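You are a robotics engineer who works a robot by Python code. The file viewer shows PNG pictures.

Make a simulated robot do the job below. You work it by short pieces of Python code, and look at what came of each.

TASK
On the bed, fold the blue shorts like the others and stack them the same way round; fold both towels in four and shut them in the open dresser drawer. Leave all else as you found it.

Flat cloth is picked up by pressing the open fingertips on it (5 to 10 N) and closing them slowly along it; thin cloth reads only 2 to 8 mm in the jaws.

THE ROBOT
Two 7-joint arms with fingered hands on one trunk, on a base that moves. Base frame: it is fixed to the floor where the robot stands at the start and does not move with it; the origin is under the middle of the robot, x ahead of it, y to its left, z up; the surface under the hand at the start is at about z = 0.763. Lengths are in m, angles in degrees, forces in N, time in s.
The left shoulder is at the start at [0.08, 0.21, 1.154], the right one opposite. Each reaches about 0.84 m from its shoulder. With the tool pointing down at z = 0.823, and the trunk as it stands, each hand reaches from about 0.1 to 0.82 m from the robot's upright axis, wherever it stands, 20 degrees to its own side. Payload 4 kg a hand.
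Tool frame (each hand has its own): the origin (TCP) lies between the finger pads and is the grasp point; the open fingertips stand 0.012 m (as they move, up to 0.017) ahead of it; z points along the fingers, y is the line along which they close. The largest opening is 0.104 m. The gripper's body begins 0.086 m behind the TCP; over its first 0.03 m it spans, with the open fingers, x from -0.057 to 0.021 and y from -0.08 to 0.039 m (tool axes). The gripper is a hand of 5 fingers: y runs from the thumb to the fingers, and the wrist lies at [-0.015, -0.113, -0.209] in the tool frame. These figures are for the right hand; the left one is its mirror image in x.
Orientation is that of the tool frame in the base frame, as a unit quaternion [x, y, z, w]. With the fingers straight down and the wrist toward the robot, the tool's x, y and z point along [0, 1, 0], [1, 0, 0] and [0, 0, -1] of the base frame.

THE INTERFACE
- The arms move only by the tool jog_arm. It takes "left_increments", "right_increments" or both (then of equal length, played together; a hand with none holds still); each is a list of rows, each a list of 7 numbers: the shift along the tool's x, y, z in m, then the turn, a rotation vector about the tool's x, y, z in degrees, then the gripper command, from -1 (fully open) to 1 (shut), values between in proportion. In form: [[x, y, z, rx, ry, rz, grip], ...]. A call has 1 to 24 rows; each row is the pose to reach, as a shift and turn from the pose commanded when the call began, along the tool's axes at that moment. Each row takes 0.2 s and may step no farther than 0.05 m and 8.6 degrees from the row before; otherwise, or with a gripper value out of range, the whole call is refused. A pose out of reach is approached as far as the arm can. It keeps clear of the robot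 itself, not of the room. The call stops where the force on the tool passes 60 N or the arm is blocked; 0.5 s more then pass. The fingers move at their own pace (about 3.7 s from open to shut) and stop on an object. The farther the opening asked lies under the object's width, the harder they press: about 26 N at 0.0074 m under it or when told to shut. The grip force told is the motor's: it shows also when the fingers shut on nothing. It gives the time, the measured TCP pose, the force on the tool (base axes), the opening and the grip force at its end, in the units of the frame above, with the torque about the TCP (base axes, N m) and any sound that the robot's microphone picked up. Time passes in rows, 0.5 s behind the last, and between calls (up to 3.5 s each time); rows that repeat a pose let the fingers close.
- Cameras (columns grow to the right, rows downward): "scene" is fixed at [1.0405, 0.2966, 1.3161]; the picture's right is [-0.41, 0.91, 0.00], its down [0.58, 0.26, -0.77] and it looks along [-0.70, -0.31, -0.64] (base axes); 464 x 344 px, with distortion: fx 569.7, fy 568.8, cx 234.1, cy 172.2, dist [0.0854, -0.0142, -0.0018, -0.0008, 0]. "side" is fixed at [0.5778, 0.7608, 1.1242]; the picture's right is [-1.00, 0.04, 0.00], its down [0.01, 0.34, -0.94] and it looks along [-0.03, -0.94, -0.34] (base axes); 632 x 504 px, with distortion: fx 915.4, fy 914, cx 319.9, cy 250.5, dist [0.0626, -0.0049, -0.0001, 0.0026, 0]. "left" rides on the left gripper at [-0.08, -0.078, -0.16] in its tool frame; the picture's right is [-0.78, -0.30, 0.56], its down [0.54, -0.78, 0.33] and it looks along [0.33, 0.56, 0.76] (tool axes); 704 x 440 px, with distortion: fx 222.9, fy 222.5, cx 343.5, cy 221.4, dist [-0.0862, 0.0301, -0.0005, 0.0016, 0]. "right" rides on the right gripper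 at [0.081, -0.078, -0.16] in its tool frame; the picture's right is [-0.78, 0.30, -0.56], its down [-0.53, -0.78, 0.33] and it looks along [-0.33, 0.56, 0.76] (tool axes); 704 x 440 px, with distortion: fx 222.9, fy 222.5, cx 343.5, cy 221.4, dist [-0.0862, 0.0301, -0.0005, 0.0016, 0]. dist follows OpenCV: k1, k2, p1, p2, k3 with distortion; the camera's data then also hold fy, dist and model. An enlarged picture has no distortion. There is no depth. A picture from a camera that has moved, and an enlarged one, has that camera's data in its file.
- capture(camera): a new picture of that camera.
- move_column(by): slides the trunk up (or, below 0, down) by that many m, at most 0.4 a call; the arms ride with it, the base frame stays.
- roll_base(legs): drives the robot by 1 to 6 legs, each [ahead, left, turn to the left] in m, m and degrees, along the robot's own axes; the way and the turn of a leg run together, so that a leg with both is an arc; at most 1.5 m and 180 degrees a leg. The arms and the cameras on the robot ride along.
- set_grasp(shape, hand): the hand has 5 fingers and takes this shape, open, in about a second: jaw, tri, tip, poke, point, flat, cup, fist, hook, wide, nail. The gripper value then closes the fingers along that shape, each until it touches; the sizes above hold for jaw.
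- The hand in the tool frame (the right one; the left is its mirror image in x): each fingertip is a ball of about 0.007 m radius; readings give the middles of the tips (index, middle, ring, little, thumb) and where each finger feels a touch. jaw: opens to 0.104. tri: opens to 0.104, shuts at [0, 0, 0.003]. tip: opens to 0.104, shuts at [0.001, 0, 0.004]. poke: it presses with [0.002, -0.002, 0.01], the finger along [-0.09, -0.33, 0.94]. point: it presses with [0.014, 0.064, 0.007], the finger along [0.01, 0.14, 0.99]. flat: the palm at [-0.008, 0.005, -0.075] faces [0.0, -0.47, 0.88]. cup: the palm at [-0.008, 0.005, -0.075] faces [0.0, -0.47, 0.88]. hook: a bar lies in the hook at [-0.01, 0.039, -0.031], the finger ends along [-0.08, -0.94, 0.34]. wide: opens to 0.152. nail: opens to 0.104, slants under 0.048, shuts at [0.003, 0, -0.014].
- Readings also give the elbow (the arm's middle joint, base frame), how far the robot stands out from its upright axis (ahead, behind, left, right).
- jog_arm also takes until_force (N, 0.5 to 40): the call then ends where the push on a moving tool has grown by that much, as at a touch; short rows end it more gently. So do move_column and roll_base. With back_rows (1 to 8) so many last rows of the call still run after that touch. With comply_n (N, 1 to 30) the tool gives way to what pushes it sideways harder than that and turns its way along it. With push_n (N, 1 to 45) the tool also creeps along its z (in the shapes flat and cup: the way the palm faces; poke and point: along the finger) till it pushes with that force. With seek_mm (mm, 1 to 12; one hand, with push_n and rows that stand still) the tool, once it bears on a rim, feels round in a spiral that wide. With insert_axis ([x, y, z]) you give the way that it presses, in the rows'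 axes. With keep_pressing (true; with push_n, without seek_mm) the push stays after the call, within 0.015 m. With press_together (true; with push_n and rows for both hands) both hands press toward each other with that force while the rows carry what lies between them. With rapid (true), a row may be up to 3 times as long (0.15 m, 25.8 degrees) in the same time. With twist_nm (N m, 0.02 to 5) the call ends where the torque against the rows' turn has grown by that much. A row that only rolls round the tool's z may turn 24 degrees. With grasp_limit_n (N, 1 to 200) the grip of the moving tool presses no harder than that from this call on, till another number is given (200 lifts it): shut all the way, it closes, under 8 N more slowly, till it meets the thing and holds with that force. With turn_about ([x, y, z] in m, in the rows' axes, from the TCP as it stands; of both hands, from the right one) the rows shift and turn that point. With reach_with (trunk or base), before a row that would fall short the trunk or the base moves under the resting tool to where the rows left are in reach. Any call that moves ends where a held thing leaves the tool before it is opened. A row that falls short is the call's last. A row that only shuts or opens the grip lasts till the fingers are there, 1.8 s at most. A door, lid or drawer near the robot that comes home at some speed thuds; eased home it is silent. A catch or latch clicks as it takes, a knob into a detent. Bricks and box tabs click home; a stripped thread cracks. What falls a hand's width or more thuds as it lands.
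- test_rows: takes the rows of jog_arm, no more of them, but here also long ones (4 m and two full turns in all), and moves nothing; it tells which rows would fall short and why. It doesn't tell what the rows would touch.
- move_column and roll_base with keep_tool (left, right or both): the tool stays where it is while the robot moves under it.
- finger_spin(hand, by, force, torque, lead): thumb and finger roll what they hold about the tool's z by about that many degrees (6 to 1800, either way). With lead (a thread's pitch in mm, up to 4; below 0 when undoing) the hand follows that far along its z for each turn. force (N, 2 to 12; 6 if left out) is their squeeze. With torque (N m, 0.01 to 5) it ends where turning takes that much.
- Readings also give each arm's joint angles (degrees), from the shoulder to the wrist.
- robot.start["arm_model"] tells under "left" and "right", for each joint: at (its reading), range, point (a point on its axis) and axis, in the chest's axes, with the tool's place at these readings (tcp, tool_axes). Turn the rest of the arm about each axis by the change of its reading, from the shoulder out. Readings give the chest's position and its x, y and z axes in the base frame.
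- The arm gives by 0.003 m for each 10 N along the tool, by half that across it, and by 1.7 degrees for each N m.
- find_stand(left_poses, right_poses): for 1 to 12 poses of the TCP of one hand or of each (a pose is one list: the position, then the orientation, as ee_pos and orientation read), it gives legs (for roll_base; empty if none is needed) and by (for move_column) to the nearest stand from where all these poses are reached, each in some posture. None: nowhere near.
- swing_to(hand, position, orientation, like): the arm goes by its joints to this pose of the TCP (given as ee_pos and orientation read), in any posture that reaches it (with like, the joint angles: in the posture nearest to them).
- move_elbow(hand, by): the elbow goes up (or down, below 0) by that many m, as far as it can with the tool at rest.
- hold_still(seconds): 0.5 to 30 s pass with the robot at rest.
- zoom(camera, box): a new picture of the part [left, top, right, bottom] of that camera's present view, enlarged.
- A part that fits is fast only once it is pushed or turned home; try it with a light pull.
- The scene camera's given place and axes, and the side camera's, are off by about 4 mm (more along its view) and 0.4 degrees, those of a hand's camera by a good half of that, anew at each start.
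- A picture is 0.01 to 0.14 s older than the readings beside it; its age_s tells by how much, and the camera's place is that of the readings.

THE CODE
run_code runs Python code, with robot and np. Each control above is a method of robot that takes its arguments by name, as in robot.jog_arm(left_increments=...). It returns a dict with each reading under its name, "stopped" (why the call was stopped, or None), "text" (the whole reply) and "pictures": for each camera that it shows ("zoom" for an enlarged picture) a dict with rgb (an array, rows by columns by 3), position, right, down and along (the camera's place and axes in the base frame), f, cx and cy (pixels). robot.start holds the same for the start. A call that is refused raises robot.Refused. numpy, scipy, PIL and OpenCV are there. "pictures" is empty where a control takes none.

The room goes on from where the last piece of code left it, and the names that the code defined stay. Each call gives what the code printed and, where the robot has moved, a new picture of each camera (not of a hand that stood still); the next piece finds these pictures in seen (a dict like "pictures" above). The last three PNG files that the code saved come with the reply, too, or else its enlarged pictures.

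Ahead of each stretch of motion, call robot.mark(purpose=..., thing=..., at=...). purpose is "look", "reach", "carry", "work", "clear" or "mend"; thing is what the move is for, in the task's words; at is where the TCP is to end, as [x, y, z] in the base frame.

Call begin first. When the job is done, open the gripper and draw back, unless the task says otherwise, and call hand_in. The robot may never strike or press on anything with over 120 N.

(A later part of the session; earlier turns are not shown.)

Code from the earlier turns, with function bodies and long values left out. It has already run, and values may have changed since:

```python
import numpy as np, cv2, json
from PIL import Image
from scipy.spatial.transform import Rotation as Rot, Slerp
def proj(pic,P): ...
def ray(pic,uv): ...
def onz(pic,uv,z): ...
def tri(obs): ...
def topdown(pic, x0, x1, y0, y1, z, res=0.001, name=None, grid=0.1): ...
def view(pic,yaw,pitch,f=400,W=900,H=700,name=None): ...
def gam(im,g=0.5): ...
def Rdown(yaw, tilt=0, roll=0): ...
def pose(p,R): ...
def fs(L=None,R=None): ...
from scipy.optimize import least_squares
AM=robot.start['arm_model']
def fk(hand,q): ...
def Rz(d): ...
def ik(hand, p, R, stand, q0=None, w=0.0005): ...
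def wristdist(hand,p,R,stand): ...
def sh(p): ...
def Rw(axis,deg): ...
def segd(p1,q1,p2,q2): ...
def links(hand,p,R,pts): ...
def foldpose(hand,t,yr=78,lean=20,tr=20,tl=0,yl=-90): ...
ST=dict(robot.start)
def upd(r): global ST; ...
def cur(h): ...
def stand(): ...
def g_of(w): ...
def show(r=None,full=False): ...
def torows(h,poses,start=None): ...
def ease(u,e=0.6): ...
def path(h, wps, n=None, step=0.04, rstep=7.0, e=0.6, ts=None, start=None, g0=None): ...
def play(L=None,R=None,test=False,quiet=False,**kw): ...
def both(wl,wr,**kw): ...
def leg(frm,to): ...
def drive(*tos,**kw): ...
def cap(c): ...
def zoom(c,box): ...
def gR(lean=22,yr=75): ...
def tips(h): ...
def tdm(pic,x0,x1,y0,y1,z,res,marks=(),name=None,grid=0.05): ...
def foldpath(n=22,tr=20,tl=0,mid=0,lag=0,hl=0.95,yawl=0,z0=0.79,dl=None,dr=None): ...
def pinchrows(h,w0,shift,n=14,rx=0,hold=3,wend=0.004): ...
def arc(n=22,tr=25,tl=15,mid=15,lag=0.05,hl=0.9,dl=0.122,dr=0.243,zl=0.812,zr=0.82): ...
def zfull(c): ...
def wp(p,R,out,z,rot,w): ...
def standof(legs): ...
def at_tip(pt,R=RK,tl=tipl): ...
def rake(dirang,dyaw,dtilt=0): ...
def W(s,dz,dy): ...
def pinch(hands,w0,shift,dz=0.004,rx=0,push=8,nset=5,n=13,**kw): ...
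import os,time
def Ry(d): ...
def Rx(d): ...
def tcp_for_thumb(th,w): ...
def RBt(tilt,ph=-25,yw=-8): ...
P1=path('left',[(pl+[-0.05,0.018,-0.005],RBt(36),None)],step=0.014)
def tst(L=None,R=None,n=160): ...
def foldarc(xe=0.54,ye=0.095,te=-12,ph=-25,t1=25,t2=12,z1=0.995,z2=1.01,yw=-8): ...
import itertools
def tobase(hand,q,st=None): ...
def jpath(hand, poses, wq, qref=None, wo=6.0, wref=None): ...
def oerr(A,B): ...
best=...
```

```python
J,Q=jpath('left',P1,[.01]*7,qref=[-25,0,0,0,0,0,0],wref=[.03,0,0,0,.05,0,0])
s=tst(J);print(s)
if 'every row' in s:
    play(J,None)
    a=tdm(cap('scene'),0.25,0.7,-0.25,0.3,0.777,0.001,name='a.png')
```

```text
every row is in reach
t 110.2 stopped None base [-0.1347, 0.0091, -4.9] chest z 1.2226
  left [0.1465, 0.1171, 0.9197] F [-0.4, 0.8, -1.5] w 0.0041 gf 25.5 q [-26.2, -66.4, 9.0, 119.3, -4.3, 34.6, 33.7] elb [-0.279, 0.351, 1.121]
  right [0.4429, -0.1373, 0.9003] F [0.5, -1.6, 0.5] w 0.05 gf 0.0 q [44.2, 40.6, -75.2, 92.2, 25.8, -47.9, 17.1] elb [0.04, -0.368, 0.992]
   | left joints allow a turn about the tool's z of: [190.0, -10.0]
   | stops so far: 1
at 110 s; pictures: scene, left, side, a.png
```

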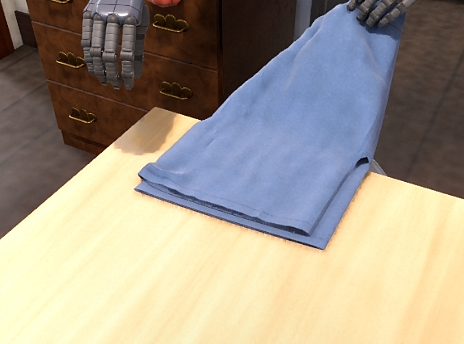

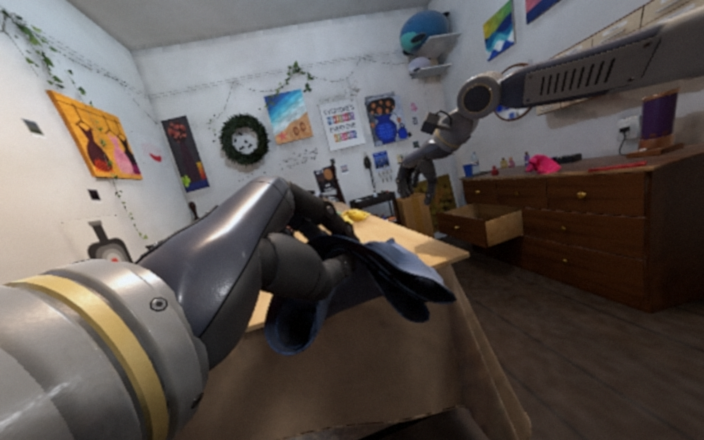

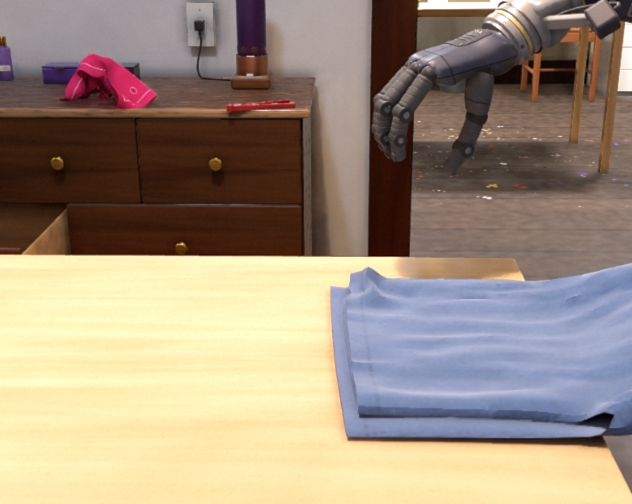

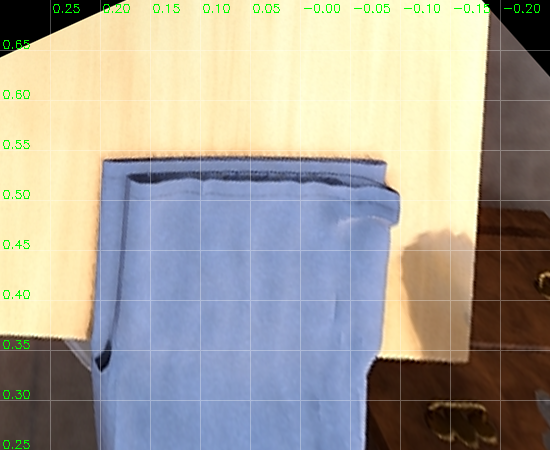

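```python
robot.mark(purpose='work',thing='blue shorts',at=[0.535,0.10,0.825])
done=False
for t1,t2,(z1,z2),q1 in itertools.product((35,25),(28,15),((0.965,0.99),(0.95,0.975),(0.925,0.955)),(-10,-25)):
    if t2>t1: continue
    P2=path('left',foldarc(xe=0.535,ye=0.10,ph=-25,t1=t1,t2=t2,z1=z1,z2=z2),n=24,e=0.4)
    J,Q=jpath('left',P2,[.01]*7,qref=[q1,0,0,0,0,0,0],wref=[.03,0,0,0,.05,0,0])
    s=tst(J);print(t1,t2,z1,q1,round(oerr(J,P2)),s[:90])
    if 'every row' in s and oerr(J,P2)<15:
        play(J,None);done=True;break
if done: tdm(cap('scene'),0.25,0.7,-0.25,0.3,0.785,0.001,name='a.png')
```

```text
35 28 0.965 -10 11 every row is in reach
t 115.7 stopped None base [-0.1347, 0.0091, -4.9] chest z 1.2226
  left [0.5358, 0.1002, 0.8217] F [-0.6, 0.0, 0.3] w 0.0023 gf 25.9 q [-12.4, 52.3, 47.0, 44.4, -6.1, -68.8, -13.3] elb [0.179, 0.126, 1.028]
  right [0.443, -0.1377, 0.9003] F [0.6, -1.0, 0.1] w 0.05 gf 0.1 q [44.5, 40.4, -75.4, 92.7, 25.6, -48.0, 17.1] elb [0.039, -0.368, 0.991]
   | left joints allow a turn about the tool's z of: [40.0, -70.0]
   | stops so far: 1
at 116 s; pictures: scene, left, side, a.png
```

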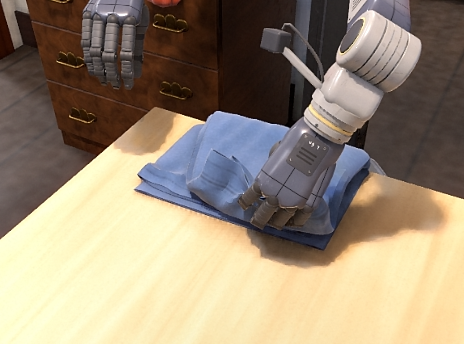

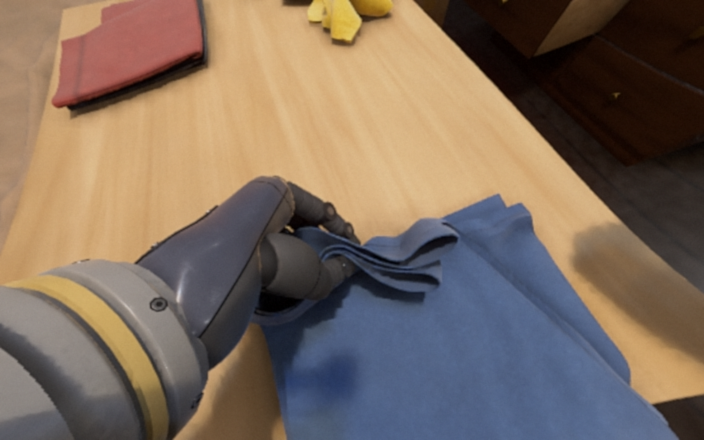

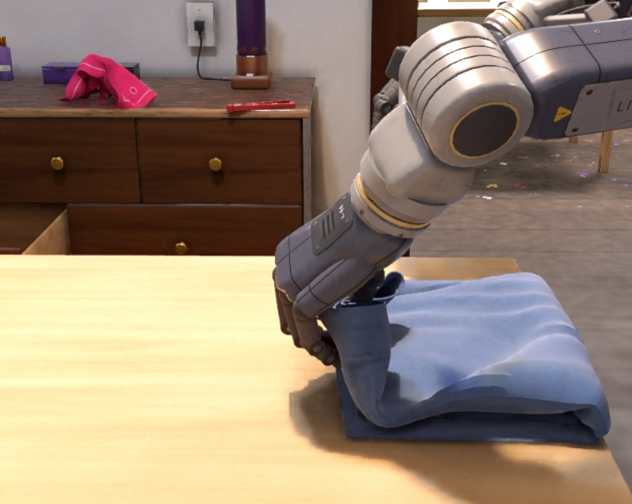

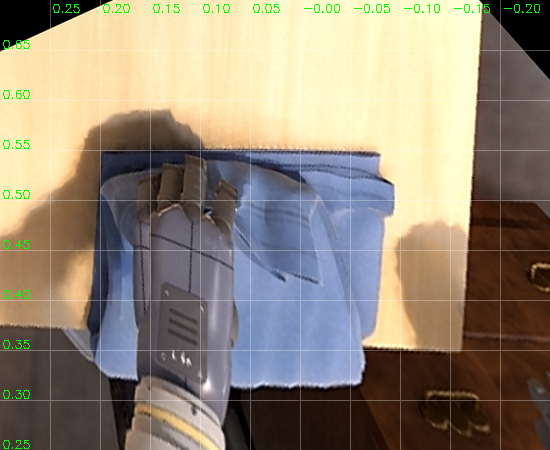

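```python
zs=zoom('side',[300,250,632,470]);zc=zoom('scene',[120,90,400,280])
print('nose L side',onz(seen['side'],[(609,418)],0.792).round(3),'board edge',onz(seen['side'],[(604,440),(520,262)],0.774).round(3))
print('nose R',tri([(seen['scene'],(209,118)),(seen['side'],(537,277))]))
print('band corner',tri([(seen['scene'],(213,150)),(seen['left'],(441,258))]))
```

```text
nose L side [[0.354 0.195 0.792]] board edge [[ 0.356  0.195  0.774]
 [ 0.328 -0.166  0.774]]
nose R (array([ 0.34167358, -0.06087905,  0.79213146]), array([0.0064, 0.0064]))
band corner (array([0.50481722, 0.03258867, 0.85741827]), array([0.0062, 0.0062]))
at 116 s; pictures: 303_zoom.png, 304_zoom.png
```

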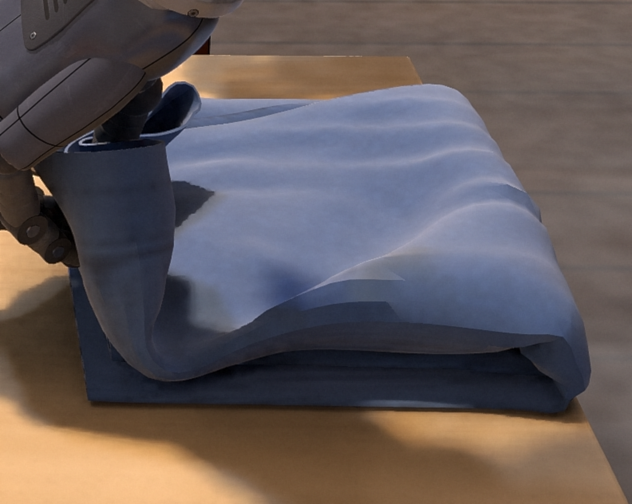

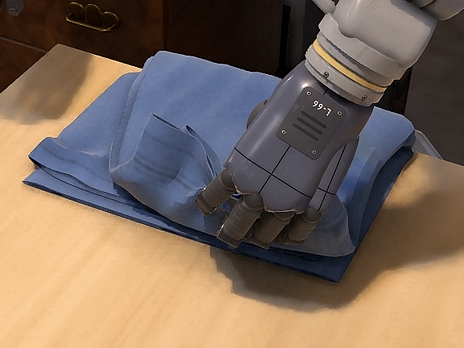

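```python
robot.mark(purpose='work',thing='blue shorts',at=[0.497,0.10,0.82])
pl,Rl=cur('left')
wl=[(np.array([0.505,0.101,0.895]),RBt(-5,-20,-4),None),(np.array([0.435,0.103,0.978]),RBt(5,-20,-4),None),(np.array([0.415,0.103,0.935]),RBt(0,-18,-4),None),(np.array([0.452,0.102,0.862]),RBt(-14,-14,-3),None),(np.array([0.503,0.101,0.818]),RBt(-26,-10,-2),None)]
L=path('left',wl,step=0.028,e=0.4);print(len(L),wristdist('left',*L[-1][:2],stand()))
s=tst(L);print(s)
if 'every row' in s:
    play(L,None);zs=zoom('side',[300,250,632,470]);zc=zoom('scene',[120,90,400,280])
```

```text
18 0.5620443556817241
every row is in reach
t 119.9 stopped None base [-0.1347, 0.0091, -4.9] chest z 1.223
  left [0.5026, 0.1009, 0.817] F [-0.7, 0.2, 1.4] w 0.0023 gf 25.3 q [-14.1, 57.0, 40.9, 37.9, -23.8, -77.5, -2.6] elb [0.191, 0.117, 1.047]
  right [0.443, -0.1377, 0.9003] F [0.3, -0.9, 0.3] w 0.05 gf 0.0 q [44.5, 40.4, -75.4, 92.7, 25.6, -48.0, 17.1] elb [0.039, -0.368, 0.991]
   | left joints allow a turn about the tool's z of: [40.0, -50.0]
   | stops so far: 1
at 120 s; pictures: scene, left, side, 307_zoom.png, 308_zoom.png
```

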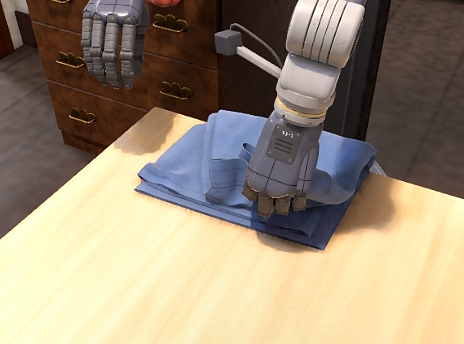

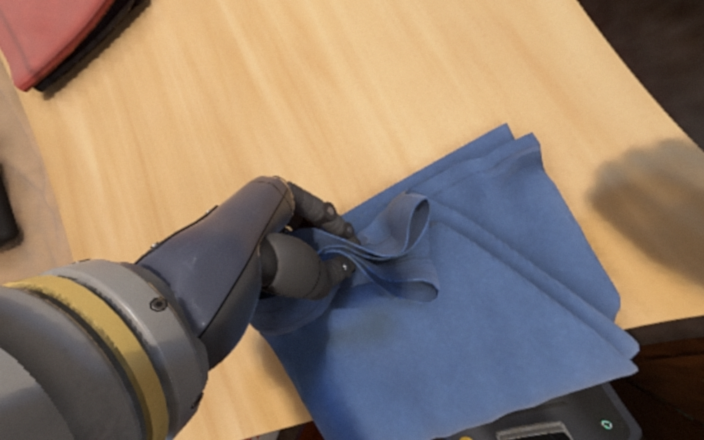

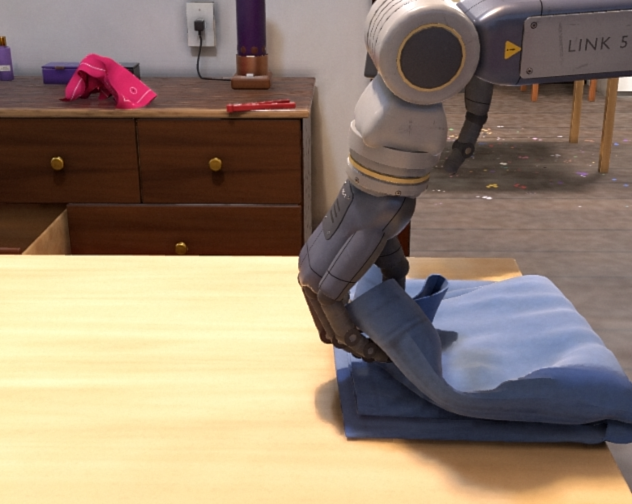

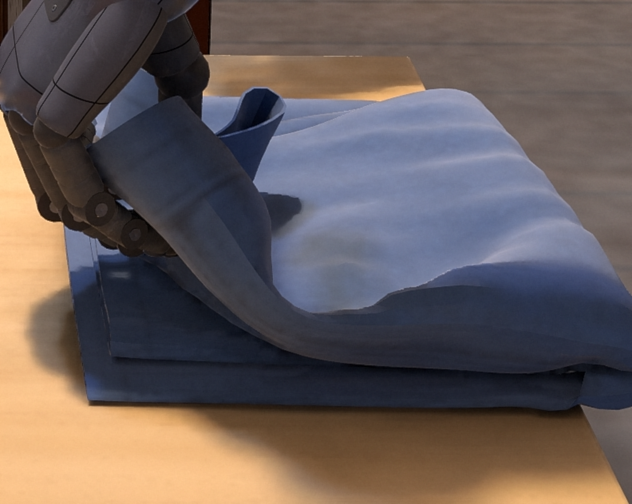

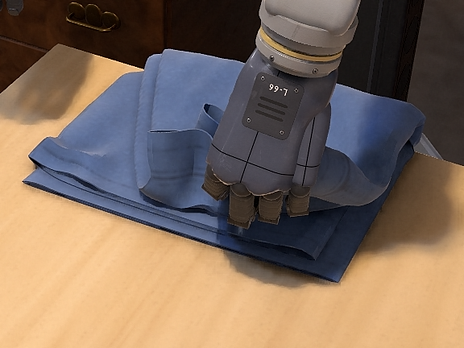

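```python
pl,Rl=cur('left')
wl=[(pl+[0.006,0,0.0],RBt(-24,-10,-2),g_of(0.022)),(pl+[0.04,-0.004,-0.002],RBt(-12,-10,-2),g_of(0.036)),(pl+[0.085,-0.008,-0.002],RBt(3,-10,-2),g_of(0.036)),(pl+[0.105,-0.005,0.035],RBt(12,-10,-2),g_of(0.04)),(pl+[0.06,0.02,0.10],RBt(18,-10,-2),g_of(0.06))]
L=path('left',wl,n=22,ts=[5,10,15,18,22],e=0.1);s=tst(L);print(s)
robot.mark(purpose='work',thing='blue shorts',at=list(wl[-1][0]))
if 'every row' in s:
    play(L,None);zs=zoom('side',[260,230,632,470]);zc=zoom('scene',[120,90,400,290])
```

```text
every row is in reach
t 125.5 stopped None base [-0.1347, 0.0091, -4.9] chest z 1.2231
  left [0.5626, 0.1217, 0.9183] F [-0.6, 0.1, -0.5] w 0.0585 gf 0.0 q [-24.8, 39.6, 42.5, 75.3, -1.3, -54.2, -18.2] elb [0.114, 0.107, 0.983]
  right [0.443, -0.1378, 0.9003] F [0.2, -1.1, 0.0] w 0.05 gf 0.0 q [44.4, 40.4, -75.4, 92.6, 25.6, -47.9, 17.1] elb [0.039, -0.368, 0.991]
   | left joints allow a turn about the tool's z of: [100.0, -120.0]
   | stops so far: 1
at 126 s; pictures: scene, left, side, 312_zoom.png, 313_zoom.png
```

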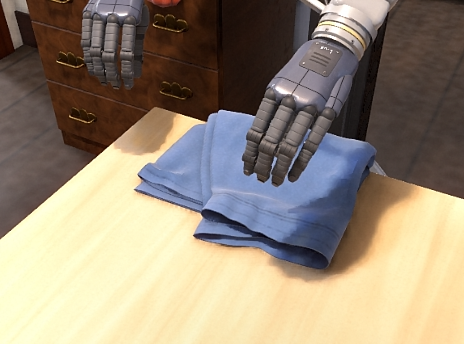

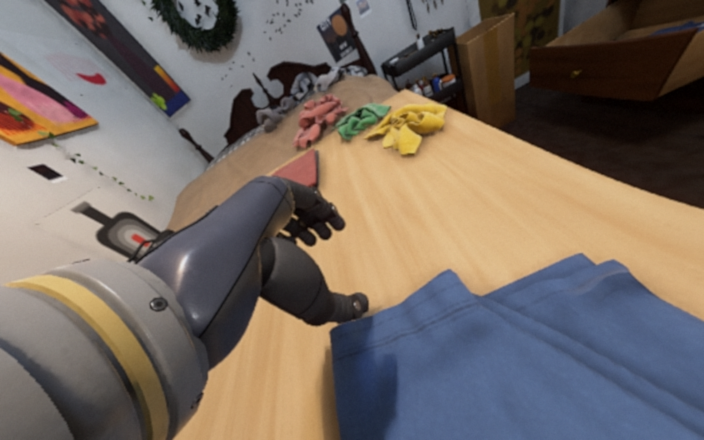

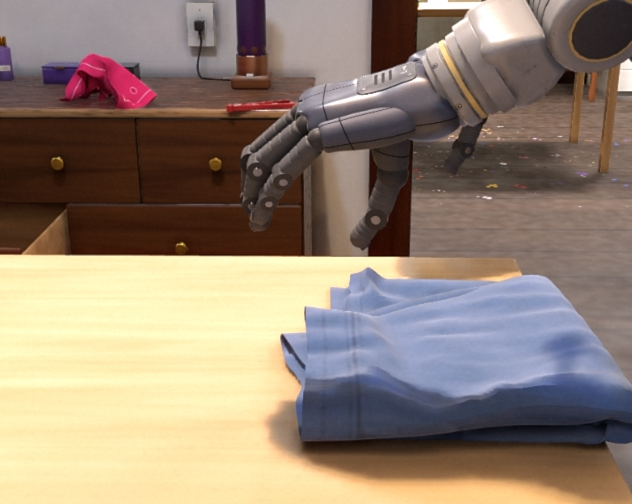

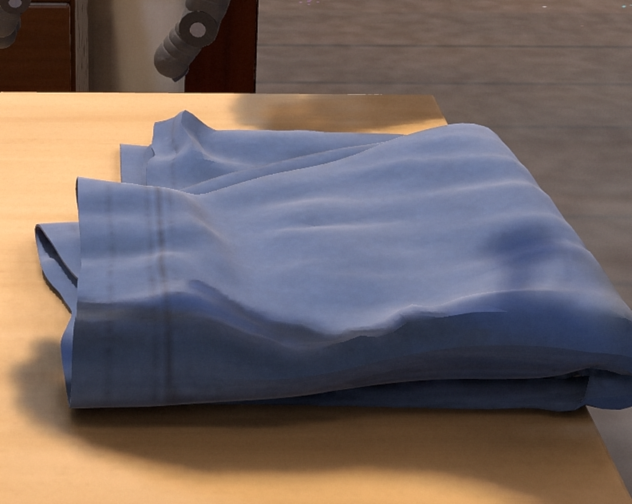

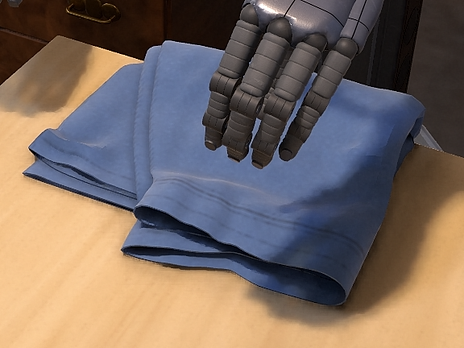

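```python
fl=sorted(os.listdir('pics'));print(len(fl),[f for f in fl if 'right' in f or 'left' in f])
im=Image.open('pics/'+[f for f in fl if 'right' in f][3]);print(im.info)
```

```text
498 ['000_left.json', '000_left.png', '000_right.json', '000_right.png', '001_left.json', '001_left.png', '001_right.json', '001_right.png', '019_left.json', '019_left.png', '019_right.json', '019_right.png', '032_left.json', '032_left.png', '032_right.json', '032_right.png', '036_left.json', '036_left.png', '036_right.json', '036_right.png', '039_left.json', '039_left.png', '039_right.json', '039_right.png', '042_left.json', '042_left.png', '042_right.json', '042_right.png', '046_left.json', '046_left.png', '046_right.json', '046_right.png', '051_left.json', '051_left.png', '051_right.json', '051_right.png', '053_left.json', '053_left.png', '053_right.json', '053_right.png', '057_left.json', '057_left.png', '057_right.json', '057_right.png', '061_left.json', '061_left.png', '061_right.json', '061_right.png', '064_left.json', '064_left.png', '064_right.json', '064_right.png', '069_left.json', '069_left.png', '069_right.json', '069_right.png', '094_left.json', '094_left.png', '094_right.json', '094_right.png', '119_left.json', '119_left.png', '119_right.json', '119_right.png', '122_left.json', '122_left.png', '122_right.json', '122_right.png', '125_left.json', '125_left.png', '125_right.json', '125_right.png', '131_left.json', '131_left.png', '131_right.json', '131_right.png', '134_left.json', '134_left.png', '134_right.json', '134_right.png', '136_left.json', '136_left.png', '136_right.json', '136_right.png', '145_left.json', '145_left.png', '145_right.json', '145_right.png', '150_left.json', '150_left.png', '150_right.json', '150_right.png', '154_left.json', '154_left.png', '154_right.json',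 '154_right.png', '160_left.json', '160_left.png', '160_right.json', '160_right.png', '164_left.json', '164_left.png', '164_right.json', '164_right.png', '171_left.json', '171_left.png', '171_right.json', '171_right.png', '173_left.json', '173_left.png', '173_right.json', '173_right.png', '175_left.json', '175_left.png', '175_right.json', '175_right.png', '181_left.json', '181_left.png', '182_right.json', '182_right.png', '183_left.json', '183_left.png', '183_right.json', '183_right.png', '188_left.json', '188_left.png', '188_right.json', '188_right.png', '195_left.json', '195_left.png', '195_right.json', '195_right.png', '201_left.json', '201_left.png', '201_right.json', '201_right.png', '206_left.json', '206_left.png', '206_right.json', '206_right.png', '210_left.json', '210_left.png', '210_right.json', '210_right.png', '215_left.json', '215_left.png', '215_right.json', '215_right.png', '220_left.json', '220_left.png', '220_right.json', '220_right.png', '224_left.json', '224_left.png', '224_right.json', '224_right.png', '232_left.json', '232_left.png', '232_right.json', '232_right.png', '269_left.json', '269_left.png', '269_right.json', '269_right.png', '294_left.json', '294_left.png', '294_right.json', '294_right.png', '298_left.json', '298_left.png', '298_right.json', '298_right.png', '302_left.json', '302_left.png', '302_right.json', '302_right.png', '309_left.json', '309_left.png', '309_right.json', '309_right.png', '314_left.json', '314_left.png', '314_right.json', '314_right.png']
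{}
at 126 s; pictures: none, as the robot has not moved
```

```python
def load(n):
    d=json.load(open('pics/%s.json'%n));d={k:(np.array(v) if isinstance(v,list) else v) for k,v in d.items()}
    d['rgb']=np.array(Image.open('pics/%s.png'%n).convert('RGB'));return d
def crop(pic,P,r=40,s=5,g=0.55):
    u,v=proj(pic,P)[0];u0,v0=int(u-r),int(v-r)
    im=cv2.warpAffine(pic['rgb'],np.array([[s,0,-u0*s],[0,s,-v0*s]],float),(2*r*s,2*r*s),flags=cv2.INTER_CUBIC)
    im=gam(im,g);return im,(u0,v0)
ims=[];info=[]
last=None
for f in fl:
    if f.endswith('.json') and ('left' in f or 'right' in f):
        p=load(f[:-5]);u,v=proj(p,[0.29,-0.24,0.15])[0]
        key=(f[4],tuple(p['position'].round(2)))
        if 15<u<690 and 15<v<430 and key not in [i[2] for i in info]:
            im,o=crop(p,[0.29,-0.24,0.15],35,4);cv2.putText(im,f[:-5],(2,14),0,0.5,(0,255,0),1);ims.append(im);info.append((f[:-5],o,key))
print([(i[0],i[1]) for i in info])
while len(ims)%6: ims.append(ims[0]*0)
Image.fromarray(np.vstack([np.hstack(ims[i:i+6]) for i in range(0,len(ims),6)])).save('a.png')
```

```text
[('000_right', (210, 320)), ('042_left', (393, 115)), ('053_left', (392, 113)), ('057_left', (394, 116)), ('061_left', (396, 119)), ('064_left', (399, 119)), ('069_left', (425, 168)), ('122_right', (134, 288)), ('134_right', (131, 250)), ('136_left', (574, 234)), ('136_right', (208, 179)), ('145_left', (587, 249)), ('150_left', (596, 263)), ('154_left', (580, 242)), ('160_right', (218, 145)), ('171_left', (554, 221)), ('181_left', (565, 172)), ('188_left', (556, 227)), ('201_left', (556, 228)), ('302_left', (447, 284)), ('309_left', (468, 207))]
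at 126 s; pictures: a.png
```

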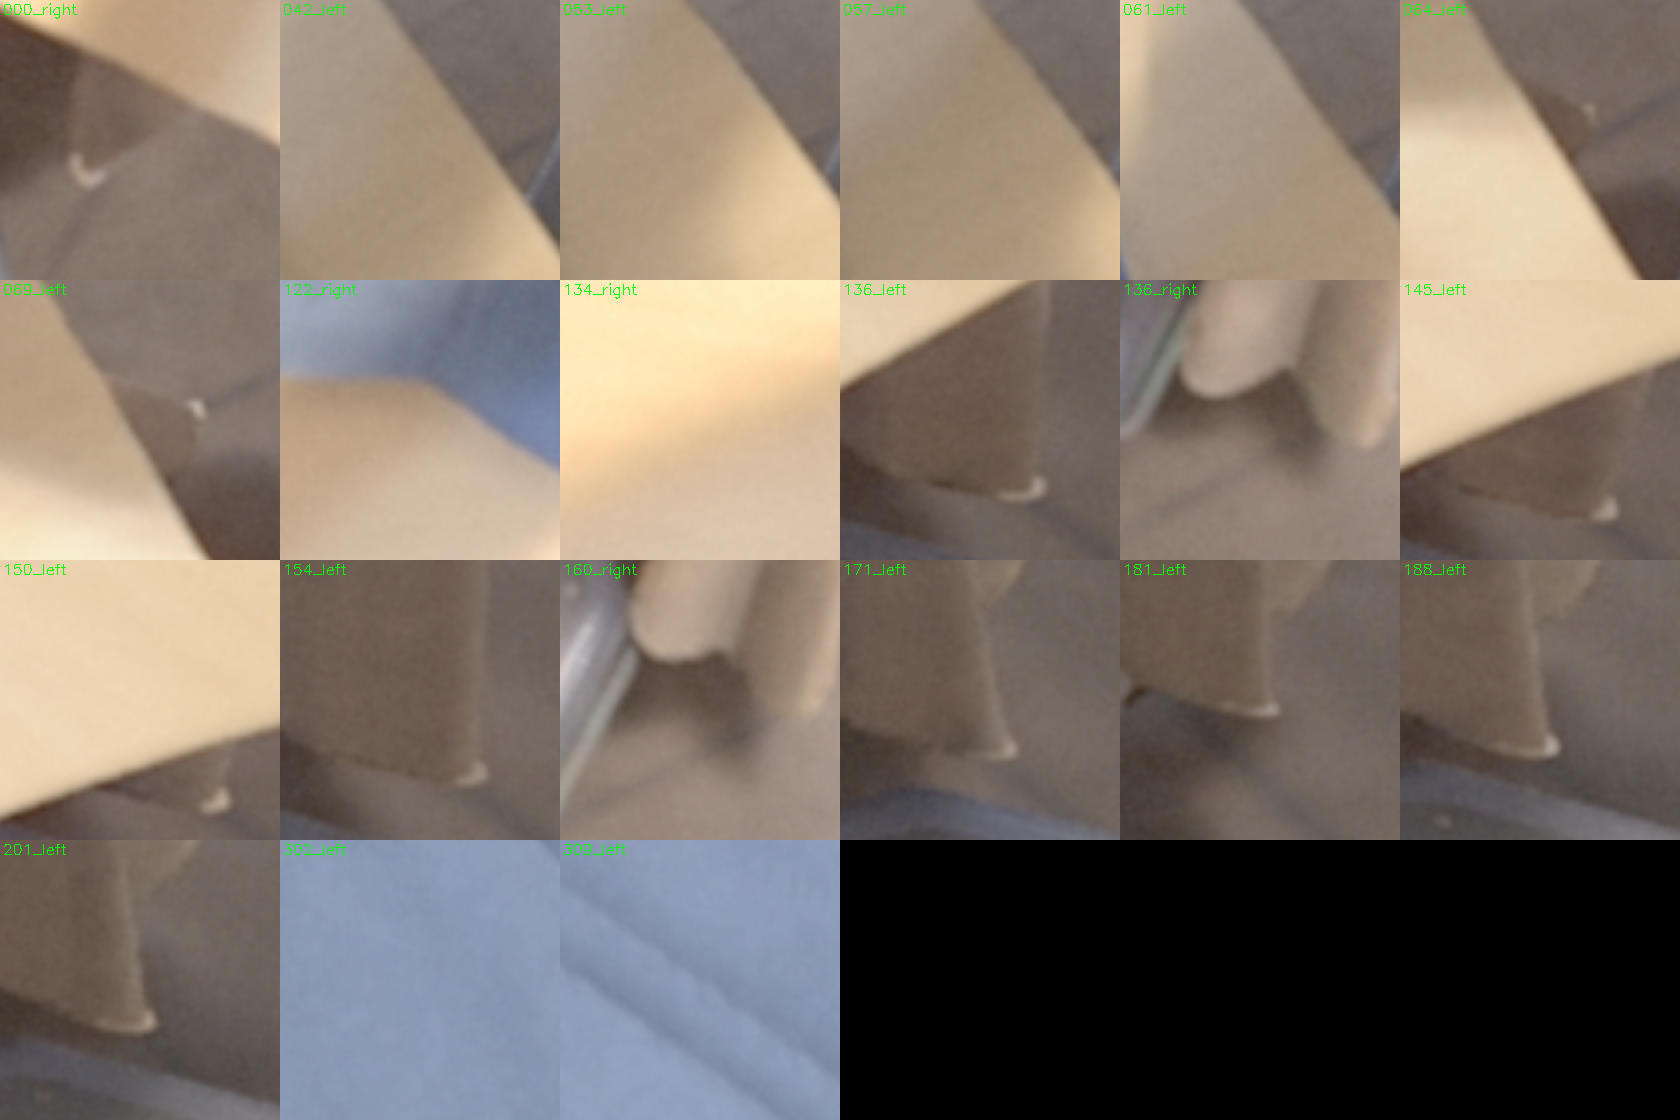

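```python
O={i[0]:i[1] for i in info}
def ob(n,x,y): return (load(n),(O[n][0]+(x%280)/4,O[n][1]+(y%280)/4))
obs=[ob('000_right',88,185),ob('069_left',203,405),ob('136_left',1043,492),ob('171_left',1014,754),ob('181_left',1277,711),ob('188_left',1557,750),ob('136_right',1195,392)]
print('flute1',tri(obs))
print('flute2',tri([ob('136_right',1368,445),ob('160_right',805,715),ob('188_left',1590,590)]))
r160=load('160_right');r136=load('136_right')
print('chest corner',tri([(r160,(130,284)),(r136,(120,323)),(load('069_left'),(599,111))]))
print('chest handle',tri([(r160,(142,334)),(r136,(128,384)),(load('069_left'),(577,50))]))
Image.fromarray(gam(topdown(r160,-0.6,0.6,-0.9,0.3,0.2,0.0012,None,0.1),0.6)).save('a.png')
Image.fromarray(gam(cv2.resize(r160['rgb'][20:440,0:330],None,fx=2.4,fy=2.4,interpolation=cv2.INTER_CUBIC),0.6)).save('b.png')
```

```text
flute1 (array([ 0.25728378, -0.19517772,  0.24739525]), array([0.0041, 0.0045, 0.0018, 0.0018, 0.0031, 0.0014, 0.0044]))
flute2 (array([ 0.34793354, -0.30109677,  0.19448925]), array([0.0061, 0.0069, 0.0114]))
chest corner (array([-0.25012935, -0.32886107,  0.01603484]), array([0.0012, 0.0049, 0.0058]))
chest handle (array([-0.2355594 , -0.47783656,  0.19042988]), array([0.0027, 0.0026, 0.0041]))
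at 126 s; pictures: a.png, b.png
```

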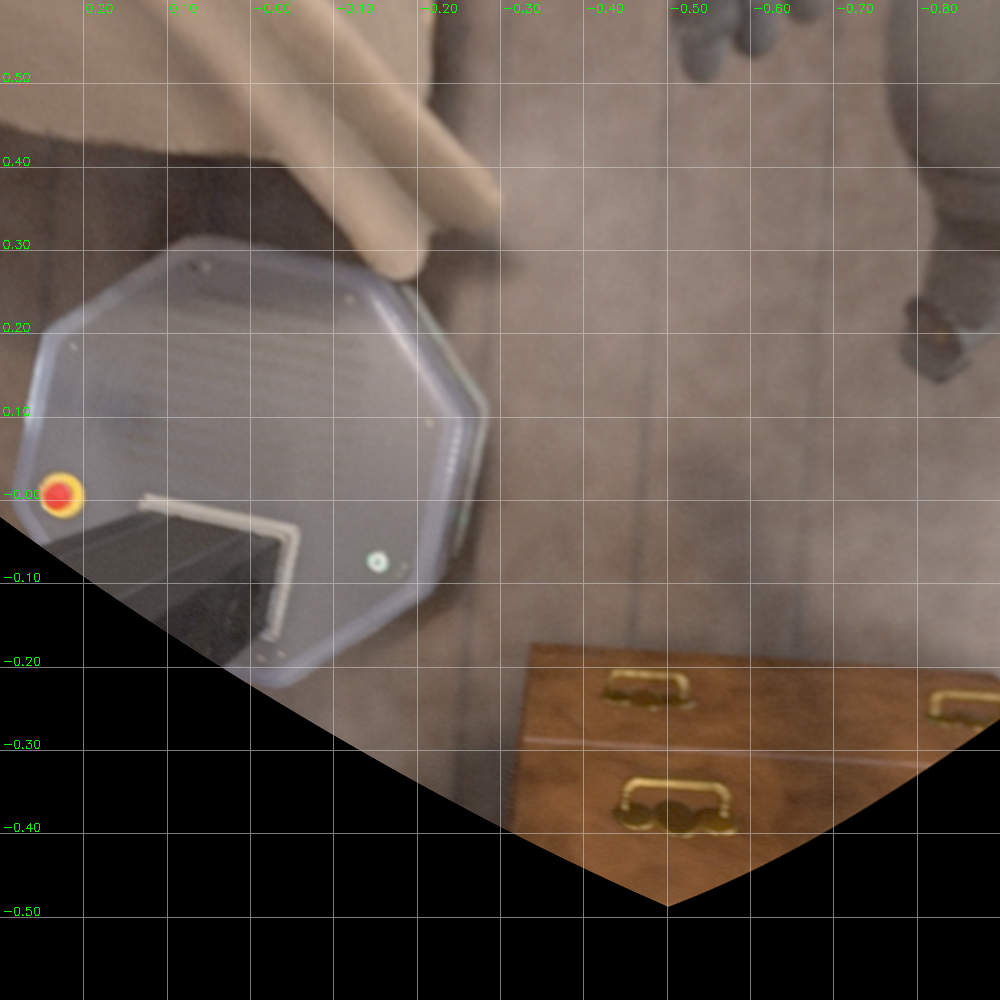

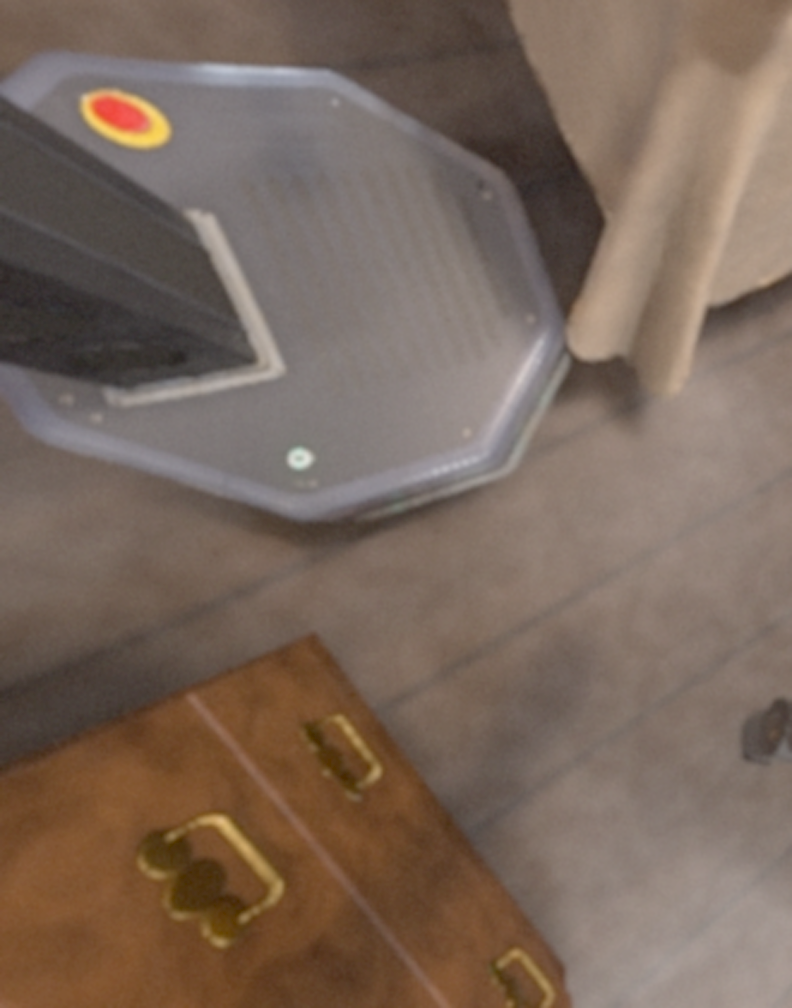

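```python
def probe(k,m,dh=0):
    x,y,h,z=stand();d=Rz(h)@[k*0.075,m*0.075,0];st=(x+d[0],y+d[1],h+dh,z)
    out={}
    for hand,s in (('left',1),('right',-1)):
        P=[]
        for q1 in (-20,30,90):
            q=np.array([q1*s,80,0,28,0,-30,0.]);
            if hand=='right': q[0]=q1
            else: q[0]=q1
            p,R=tobase(hand,q,st);P.append(pose(p,R))
        out[hand]=P
    l,b=fs(out['left'],out['right'])
    return tuple(round(float(v),3) for v in st[:3]),(None if l is None else tuple(map(float,standof(l))))
for k,m in [(0,-1),(1,-1),(2,-1),(3,-1),(1,-2),(2,-2),(3,-2),(2,-3),(3,-3),(2,-4),(3,-4),(4,-4),(2,-5),(3,-5),(4,-5),(3,-6),(4,-6),(5,-6),(3,-7),(4,-7),(5,-7)]:
    print(k,m,probe(k,m))
```

```text
0 -1 ((-0.141, -0.066, -4.9), None)
1 -1 ((-0.066, -0.072, -4.9), None)
2 -1 ((0.008, -0.078, -4.9), None)
3 -1 ((0.083, -0.085, -4.9), None)
1 -2 ((-0.073, -0.147, -4.9), None)
2 -2 ((0.002, -0.153, -4.9), None)
3 -2 ((0.077, -0.16, -4.9), None)
2 -3 ((-0.004, -0.228, -4.9), None)
3 -3 ((0.07, -0.234, -4.9), None)
2 -4 ((-0.011, -0.303, -4.9), None)
3 -4 ((0.064, -0.309, -4.9), None)
4 -4 ((0.139, -0.315, -4.9), None)
2 -5 ((-0.017, -0.377, -4.9), None)
3 -5 ((0.057, -0.384, -4.9), None)
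4 -5 ((0.132, -0.39, -4.9), None)
3 -6 ((0.051, -0.458, -4.9), None)
4 -6 ((0.126, -0.465, -4.9), None)
5 -6 ((0.2, -0.471, -4.9), None)
3 -7 ((0.045, -0.533, -4.9), None)
4 -7 ((0.119, -0.54, -4.9), None)
5 -7 ((0.194, -0.546, -4.9), None)
at 126 s; pictures: scene, side
```

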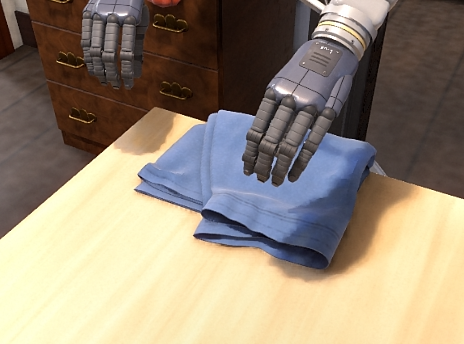

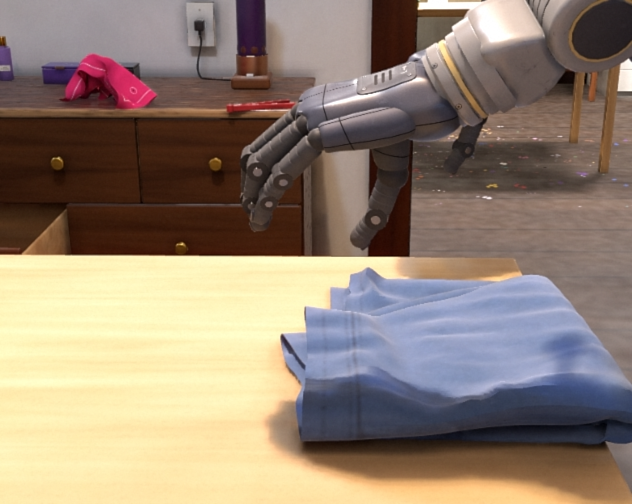

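```python
def probe(k,m,dh=0,rr=0.55):
    x,y,h,z=stand();d=Rz(h)@[k*0.075,m*0.075,0];st=(x+d[0],y+d[1],h+dh,z)
    out={}
    for hand,s in (('left',1),('right',-1)):
        P=[]
        shp=np.array([st[0],st[1],z])+Rz(st[2])@[0.0777,0.21*s,0]
        for az in (0,90):
            R=Rdown(st[2]+s*az);w=shp+Rz(st[2]+s*az)@[rr,0,0]+[0,0,-0.02]
            P.append(pose(w-R@np.array([0.015*s,-0.113,-0.209]),R))
        out[hand]=P
    l,b=fs(out['left'],out['right'])
    return tuple(round(float(v),3) for v in st[:3]),(None if l is None else tuple(map(float,standof(l)))),b
for k,m in [(0,0),(0,-1),(1,-1),(2,-1),(3,-1),(1,-2),(2,-2),(3,-2),(2,-3),(3,-3),(2,-4),(3,-4),(4,-4),(2,-5),(3,-5),(4,-5),(3,-6),(4,-6),(5,-6),(3,-7),(4,-7),(5,-7)]:
    print(k,m,probe(k,m))
```

```text
0 0 ((-0.135, 0.009, -4.9), (-0.06, 0.003, -4.9), 0.0)
0 -1 ((-0.141, -0.066, -4.9), (-0.066, -0.072, -4.9), 0.0)
1 -1 ((-0.066, -0.072, -4.9), (-0.066, -0.072, -4.9), 0.0)
2 -1 ((0.008, -0.078, -4.9), None, None)
3 -1 ((0.083, -0.085, -4.9), None, None)
1 -2 ((-0.073, -0.147, -4.9), None, None)
2 -2 ((0.002, -0.153, -4.9), None, None)
3 -2 ((0.077, -0.16, -4.9), None, None)
2 -3 ((-0.004, -0.228, -4.9), None, None)
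3 -3 ((0.07, -0.234, -4.9), None, None)
2 -4 ((-0.011, -0.303, -4.9), None, None)
3 -4 ((0.064, -0.309, -4.9), None, None)
4 -4 ((0.139, -0.315, -4.9), None, None)
2 -5 ((-0.017, -0.377, -4.9), None, None)
3 -5 ((0.057, -0.384, -4.9), None, None)
4 -5 ((0.132, -0.39, -4.9), None, None)
3 -6 ((0.051, -0.458, -4.9), None, None)
4 -6 ((0.126, -0.465, -4.9), None, None)
5 -6 ((0.2, -0.471, -4.9), None, None)
3 -7 ((0.045, -0.533, -4.9), (0.119, -0.54, -4.9), 0.0)
4 -7 ((0.119, -0.54, -4.9), (0.194, -0.546, -4.9), 0.0)
5 -7 ((0.194, -0.546, -4.9), (0.194, -0.546, -4.9), 0.0)
at 126 s; pictures: scene, side
```

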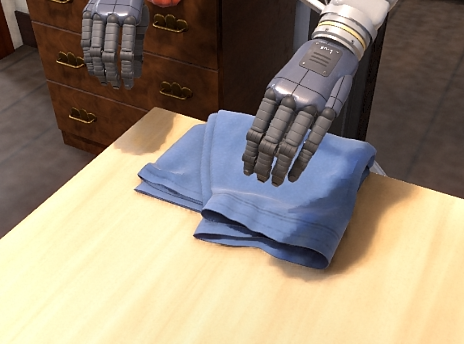

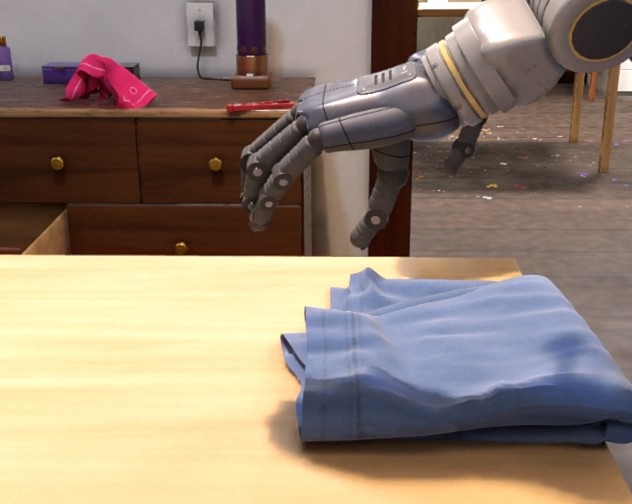

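```python
zc=zoom('scene',[150,0,330,134]);Image.fromarray(gam(cv2.resize(zc['rgb'],None,fx=2,fy=2),0.6)).save('a.png');ZCH=zc
l69=load('069_left')
Image.fromarray(gam(cv2.resize(l69['rgb'][0:300,440:704],None,fx=3.5,fy=3.5,interpolation=cv2.INTER_CUBIC),0.55)).save('b.png')
Image.fromarray(gam(cv2.resize(r160['rgb'][250:440,0:260],None,fx=4,fy=4,interpolation=cv2.INTER_CUBIC),0.55)).save('c.png')
print(r160['position'],r136['position'],l69['position'])
```

```text
[ 0.1569 -0.3781  1.0028] [ 0.2524 -0.288   1.0034] [0.3585 0.0261 1.0013]
at 126 s; pictures: a.png, b.png, c.png
```

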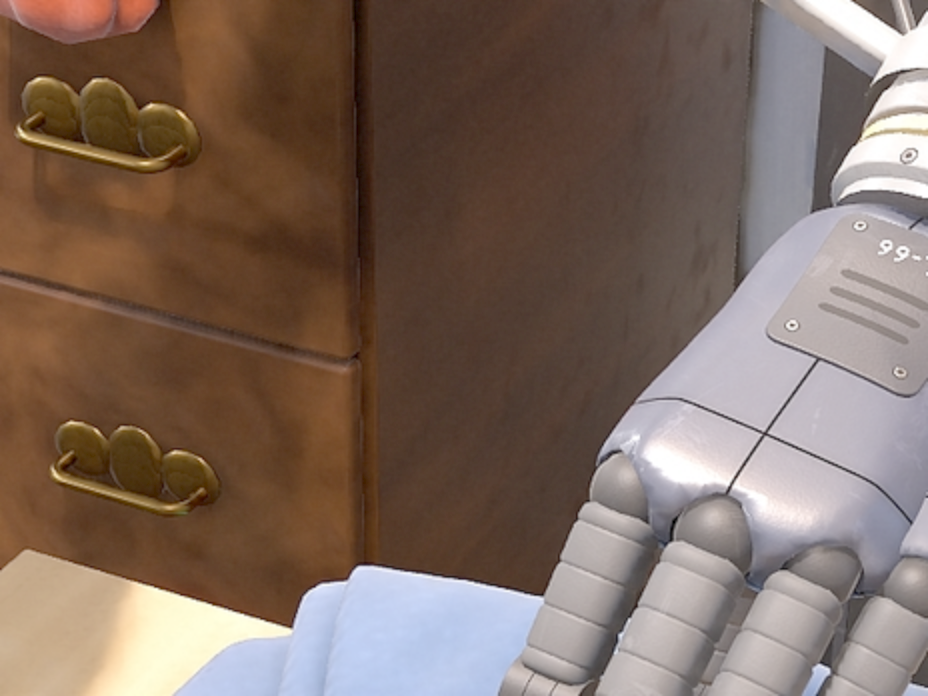

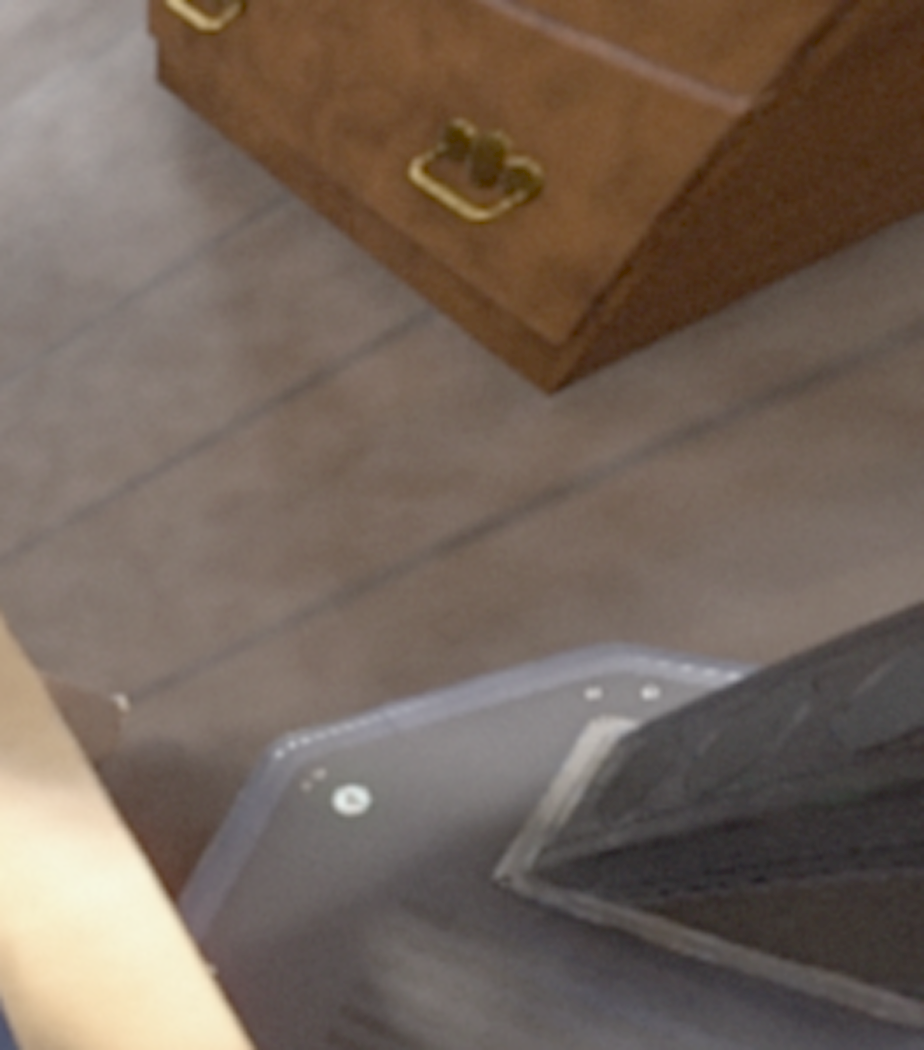

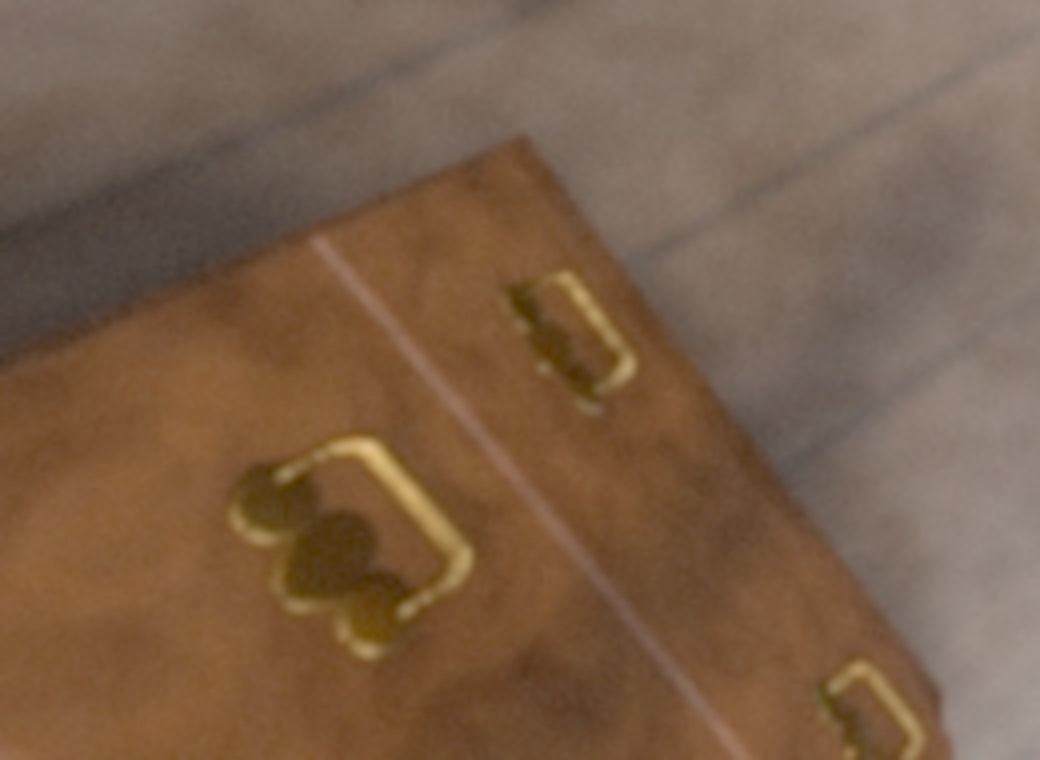

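```python
A=lambda x,y:(l69,(440+x/3.5,y/3.5));B=lambda x,y:(r160,(x/4,250+y/4))
print('drawer bottom corner',tri([A(562,343),B(525,136),(r136,(120,323))]))
print('drawer top corner',tri([A(748,105),B(318,238)]))
print('handle near',tri([A(483,220),B(567,272)]));print('handle far',tri([A(412,174),B(635,368)]))
print('floor corner',onz(l69,[A(553,392)[1]],0.0))
# base outline from the top plate
b160=np.array([(55,55),(335,72),(505,175),(568,345),(510,478),(310,522),(40,440)])/2.4+[0,20]
for z in (0.2,0.22):
    P=onz(r160,b160,z);print(z,((P-[0.0431,-0.0008,0])@Rz(-11.6))[:,:2].round(3).tolist())
l181=load('181_left');print(((onz(l181,[(461,367),(482,304),(558,277)],0.21)-[-0.0909,0.1006,0])@Rz(-3))[:,:2].round(3).tolist())
```

```text
drawer bottom corner (array([-0.20897013, -0.32943269,  0.11229046]), array([0.0133, 0.0063, 0.011 ]))
drawer top corner (array([-0.23381341, -0.33565521,  0.29906798]), array([0.0026, 0.0026]))
handle near (array([-0.21171443, -0.43646884,  0.19041891]), array([0.0033, 0.0033]))
handle far (array([-0.22228361, -0.52553945,  0.18226959]), array([0.0024, 0.0024]))
floor corner [[-0.26275063 -0.33175918  0.        ]]
0.2 [[-0.1, 0.269], [0.11, 0.272], [0.254, 0.123], [0.252, -0.125], [0.12, -0.275], [-0.1, -0.249], [-0.253, -0.095]]
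0.22 [[-0.093, 0.254], [0.112, 0.257], [0.252, 0.112], [0.251, -0.131], [0.122, -0.277], [-0.093, -0.251], [-0.242, -0.101]]
[[0.113, 0.246], [0.257, 0.108], [0.255, -0.104]]
at 126 s; pictures: none, as the robot has not moved
```

```python
t0=time.time();FREE=set();BLK=set()
for k in range(-16,30,2):
    row=''
    for m in range(14,-28,-2):
        a,b,_=probe(k,m,rr=0.54)
        if b is None: BLK.add(a[:2]);row+='#'
        else: FREE.add(b[:2]);row+='.'
    print('%5.2f'%(stand()[0]+k*0.075),row)
    if time.time()-t0>100: break
print(time.time()-t0)
```

```text
-1.33 ######...############
-1.18 ######..#############
-1.03 ######.##############
-0.88 ######.##############
-0.73 ######.##############
-0.58 ######..#############
-0.43 #####...#############
-0.28 #####...#############
-0.13 #####...#############
 0.02 ####....###.....#####
 0.17 ###########.....#####
 0.32 ###########.....#####
 0.47 ###########...#######
 0.62 ###########...#######
 0.77 ###########...#######
 0.92 ###########...#######
 1.07 ###########...#######
 1.22 #####################
 1.37 #####################
 1.52 #####################
 1.67 #####################
 1.82 #####################
 1.97 #####################
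62.37298226356506
at 126 s; pictures: scene, side
```

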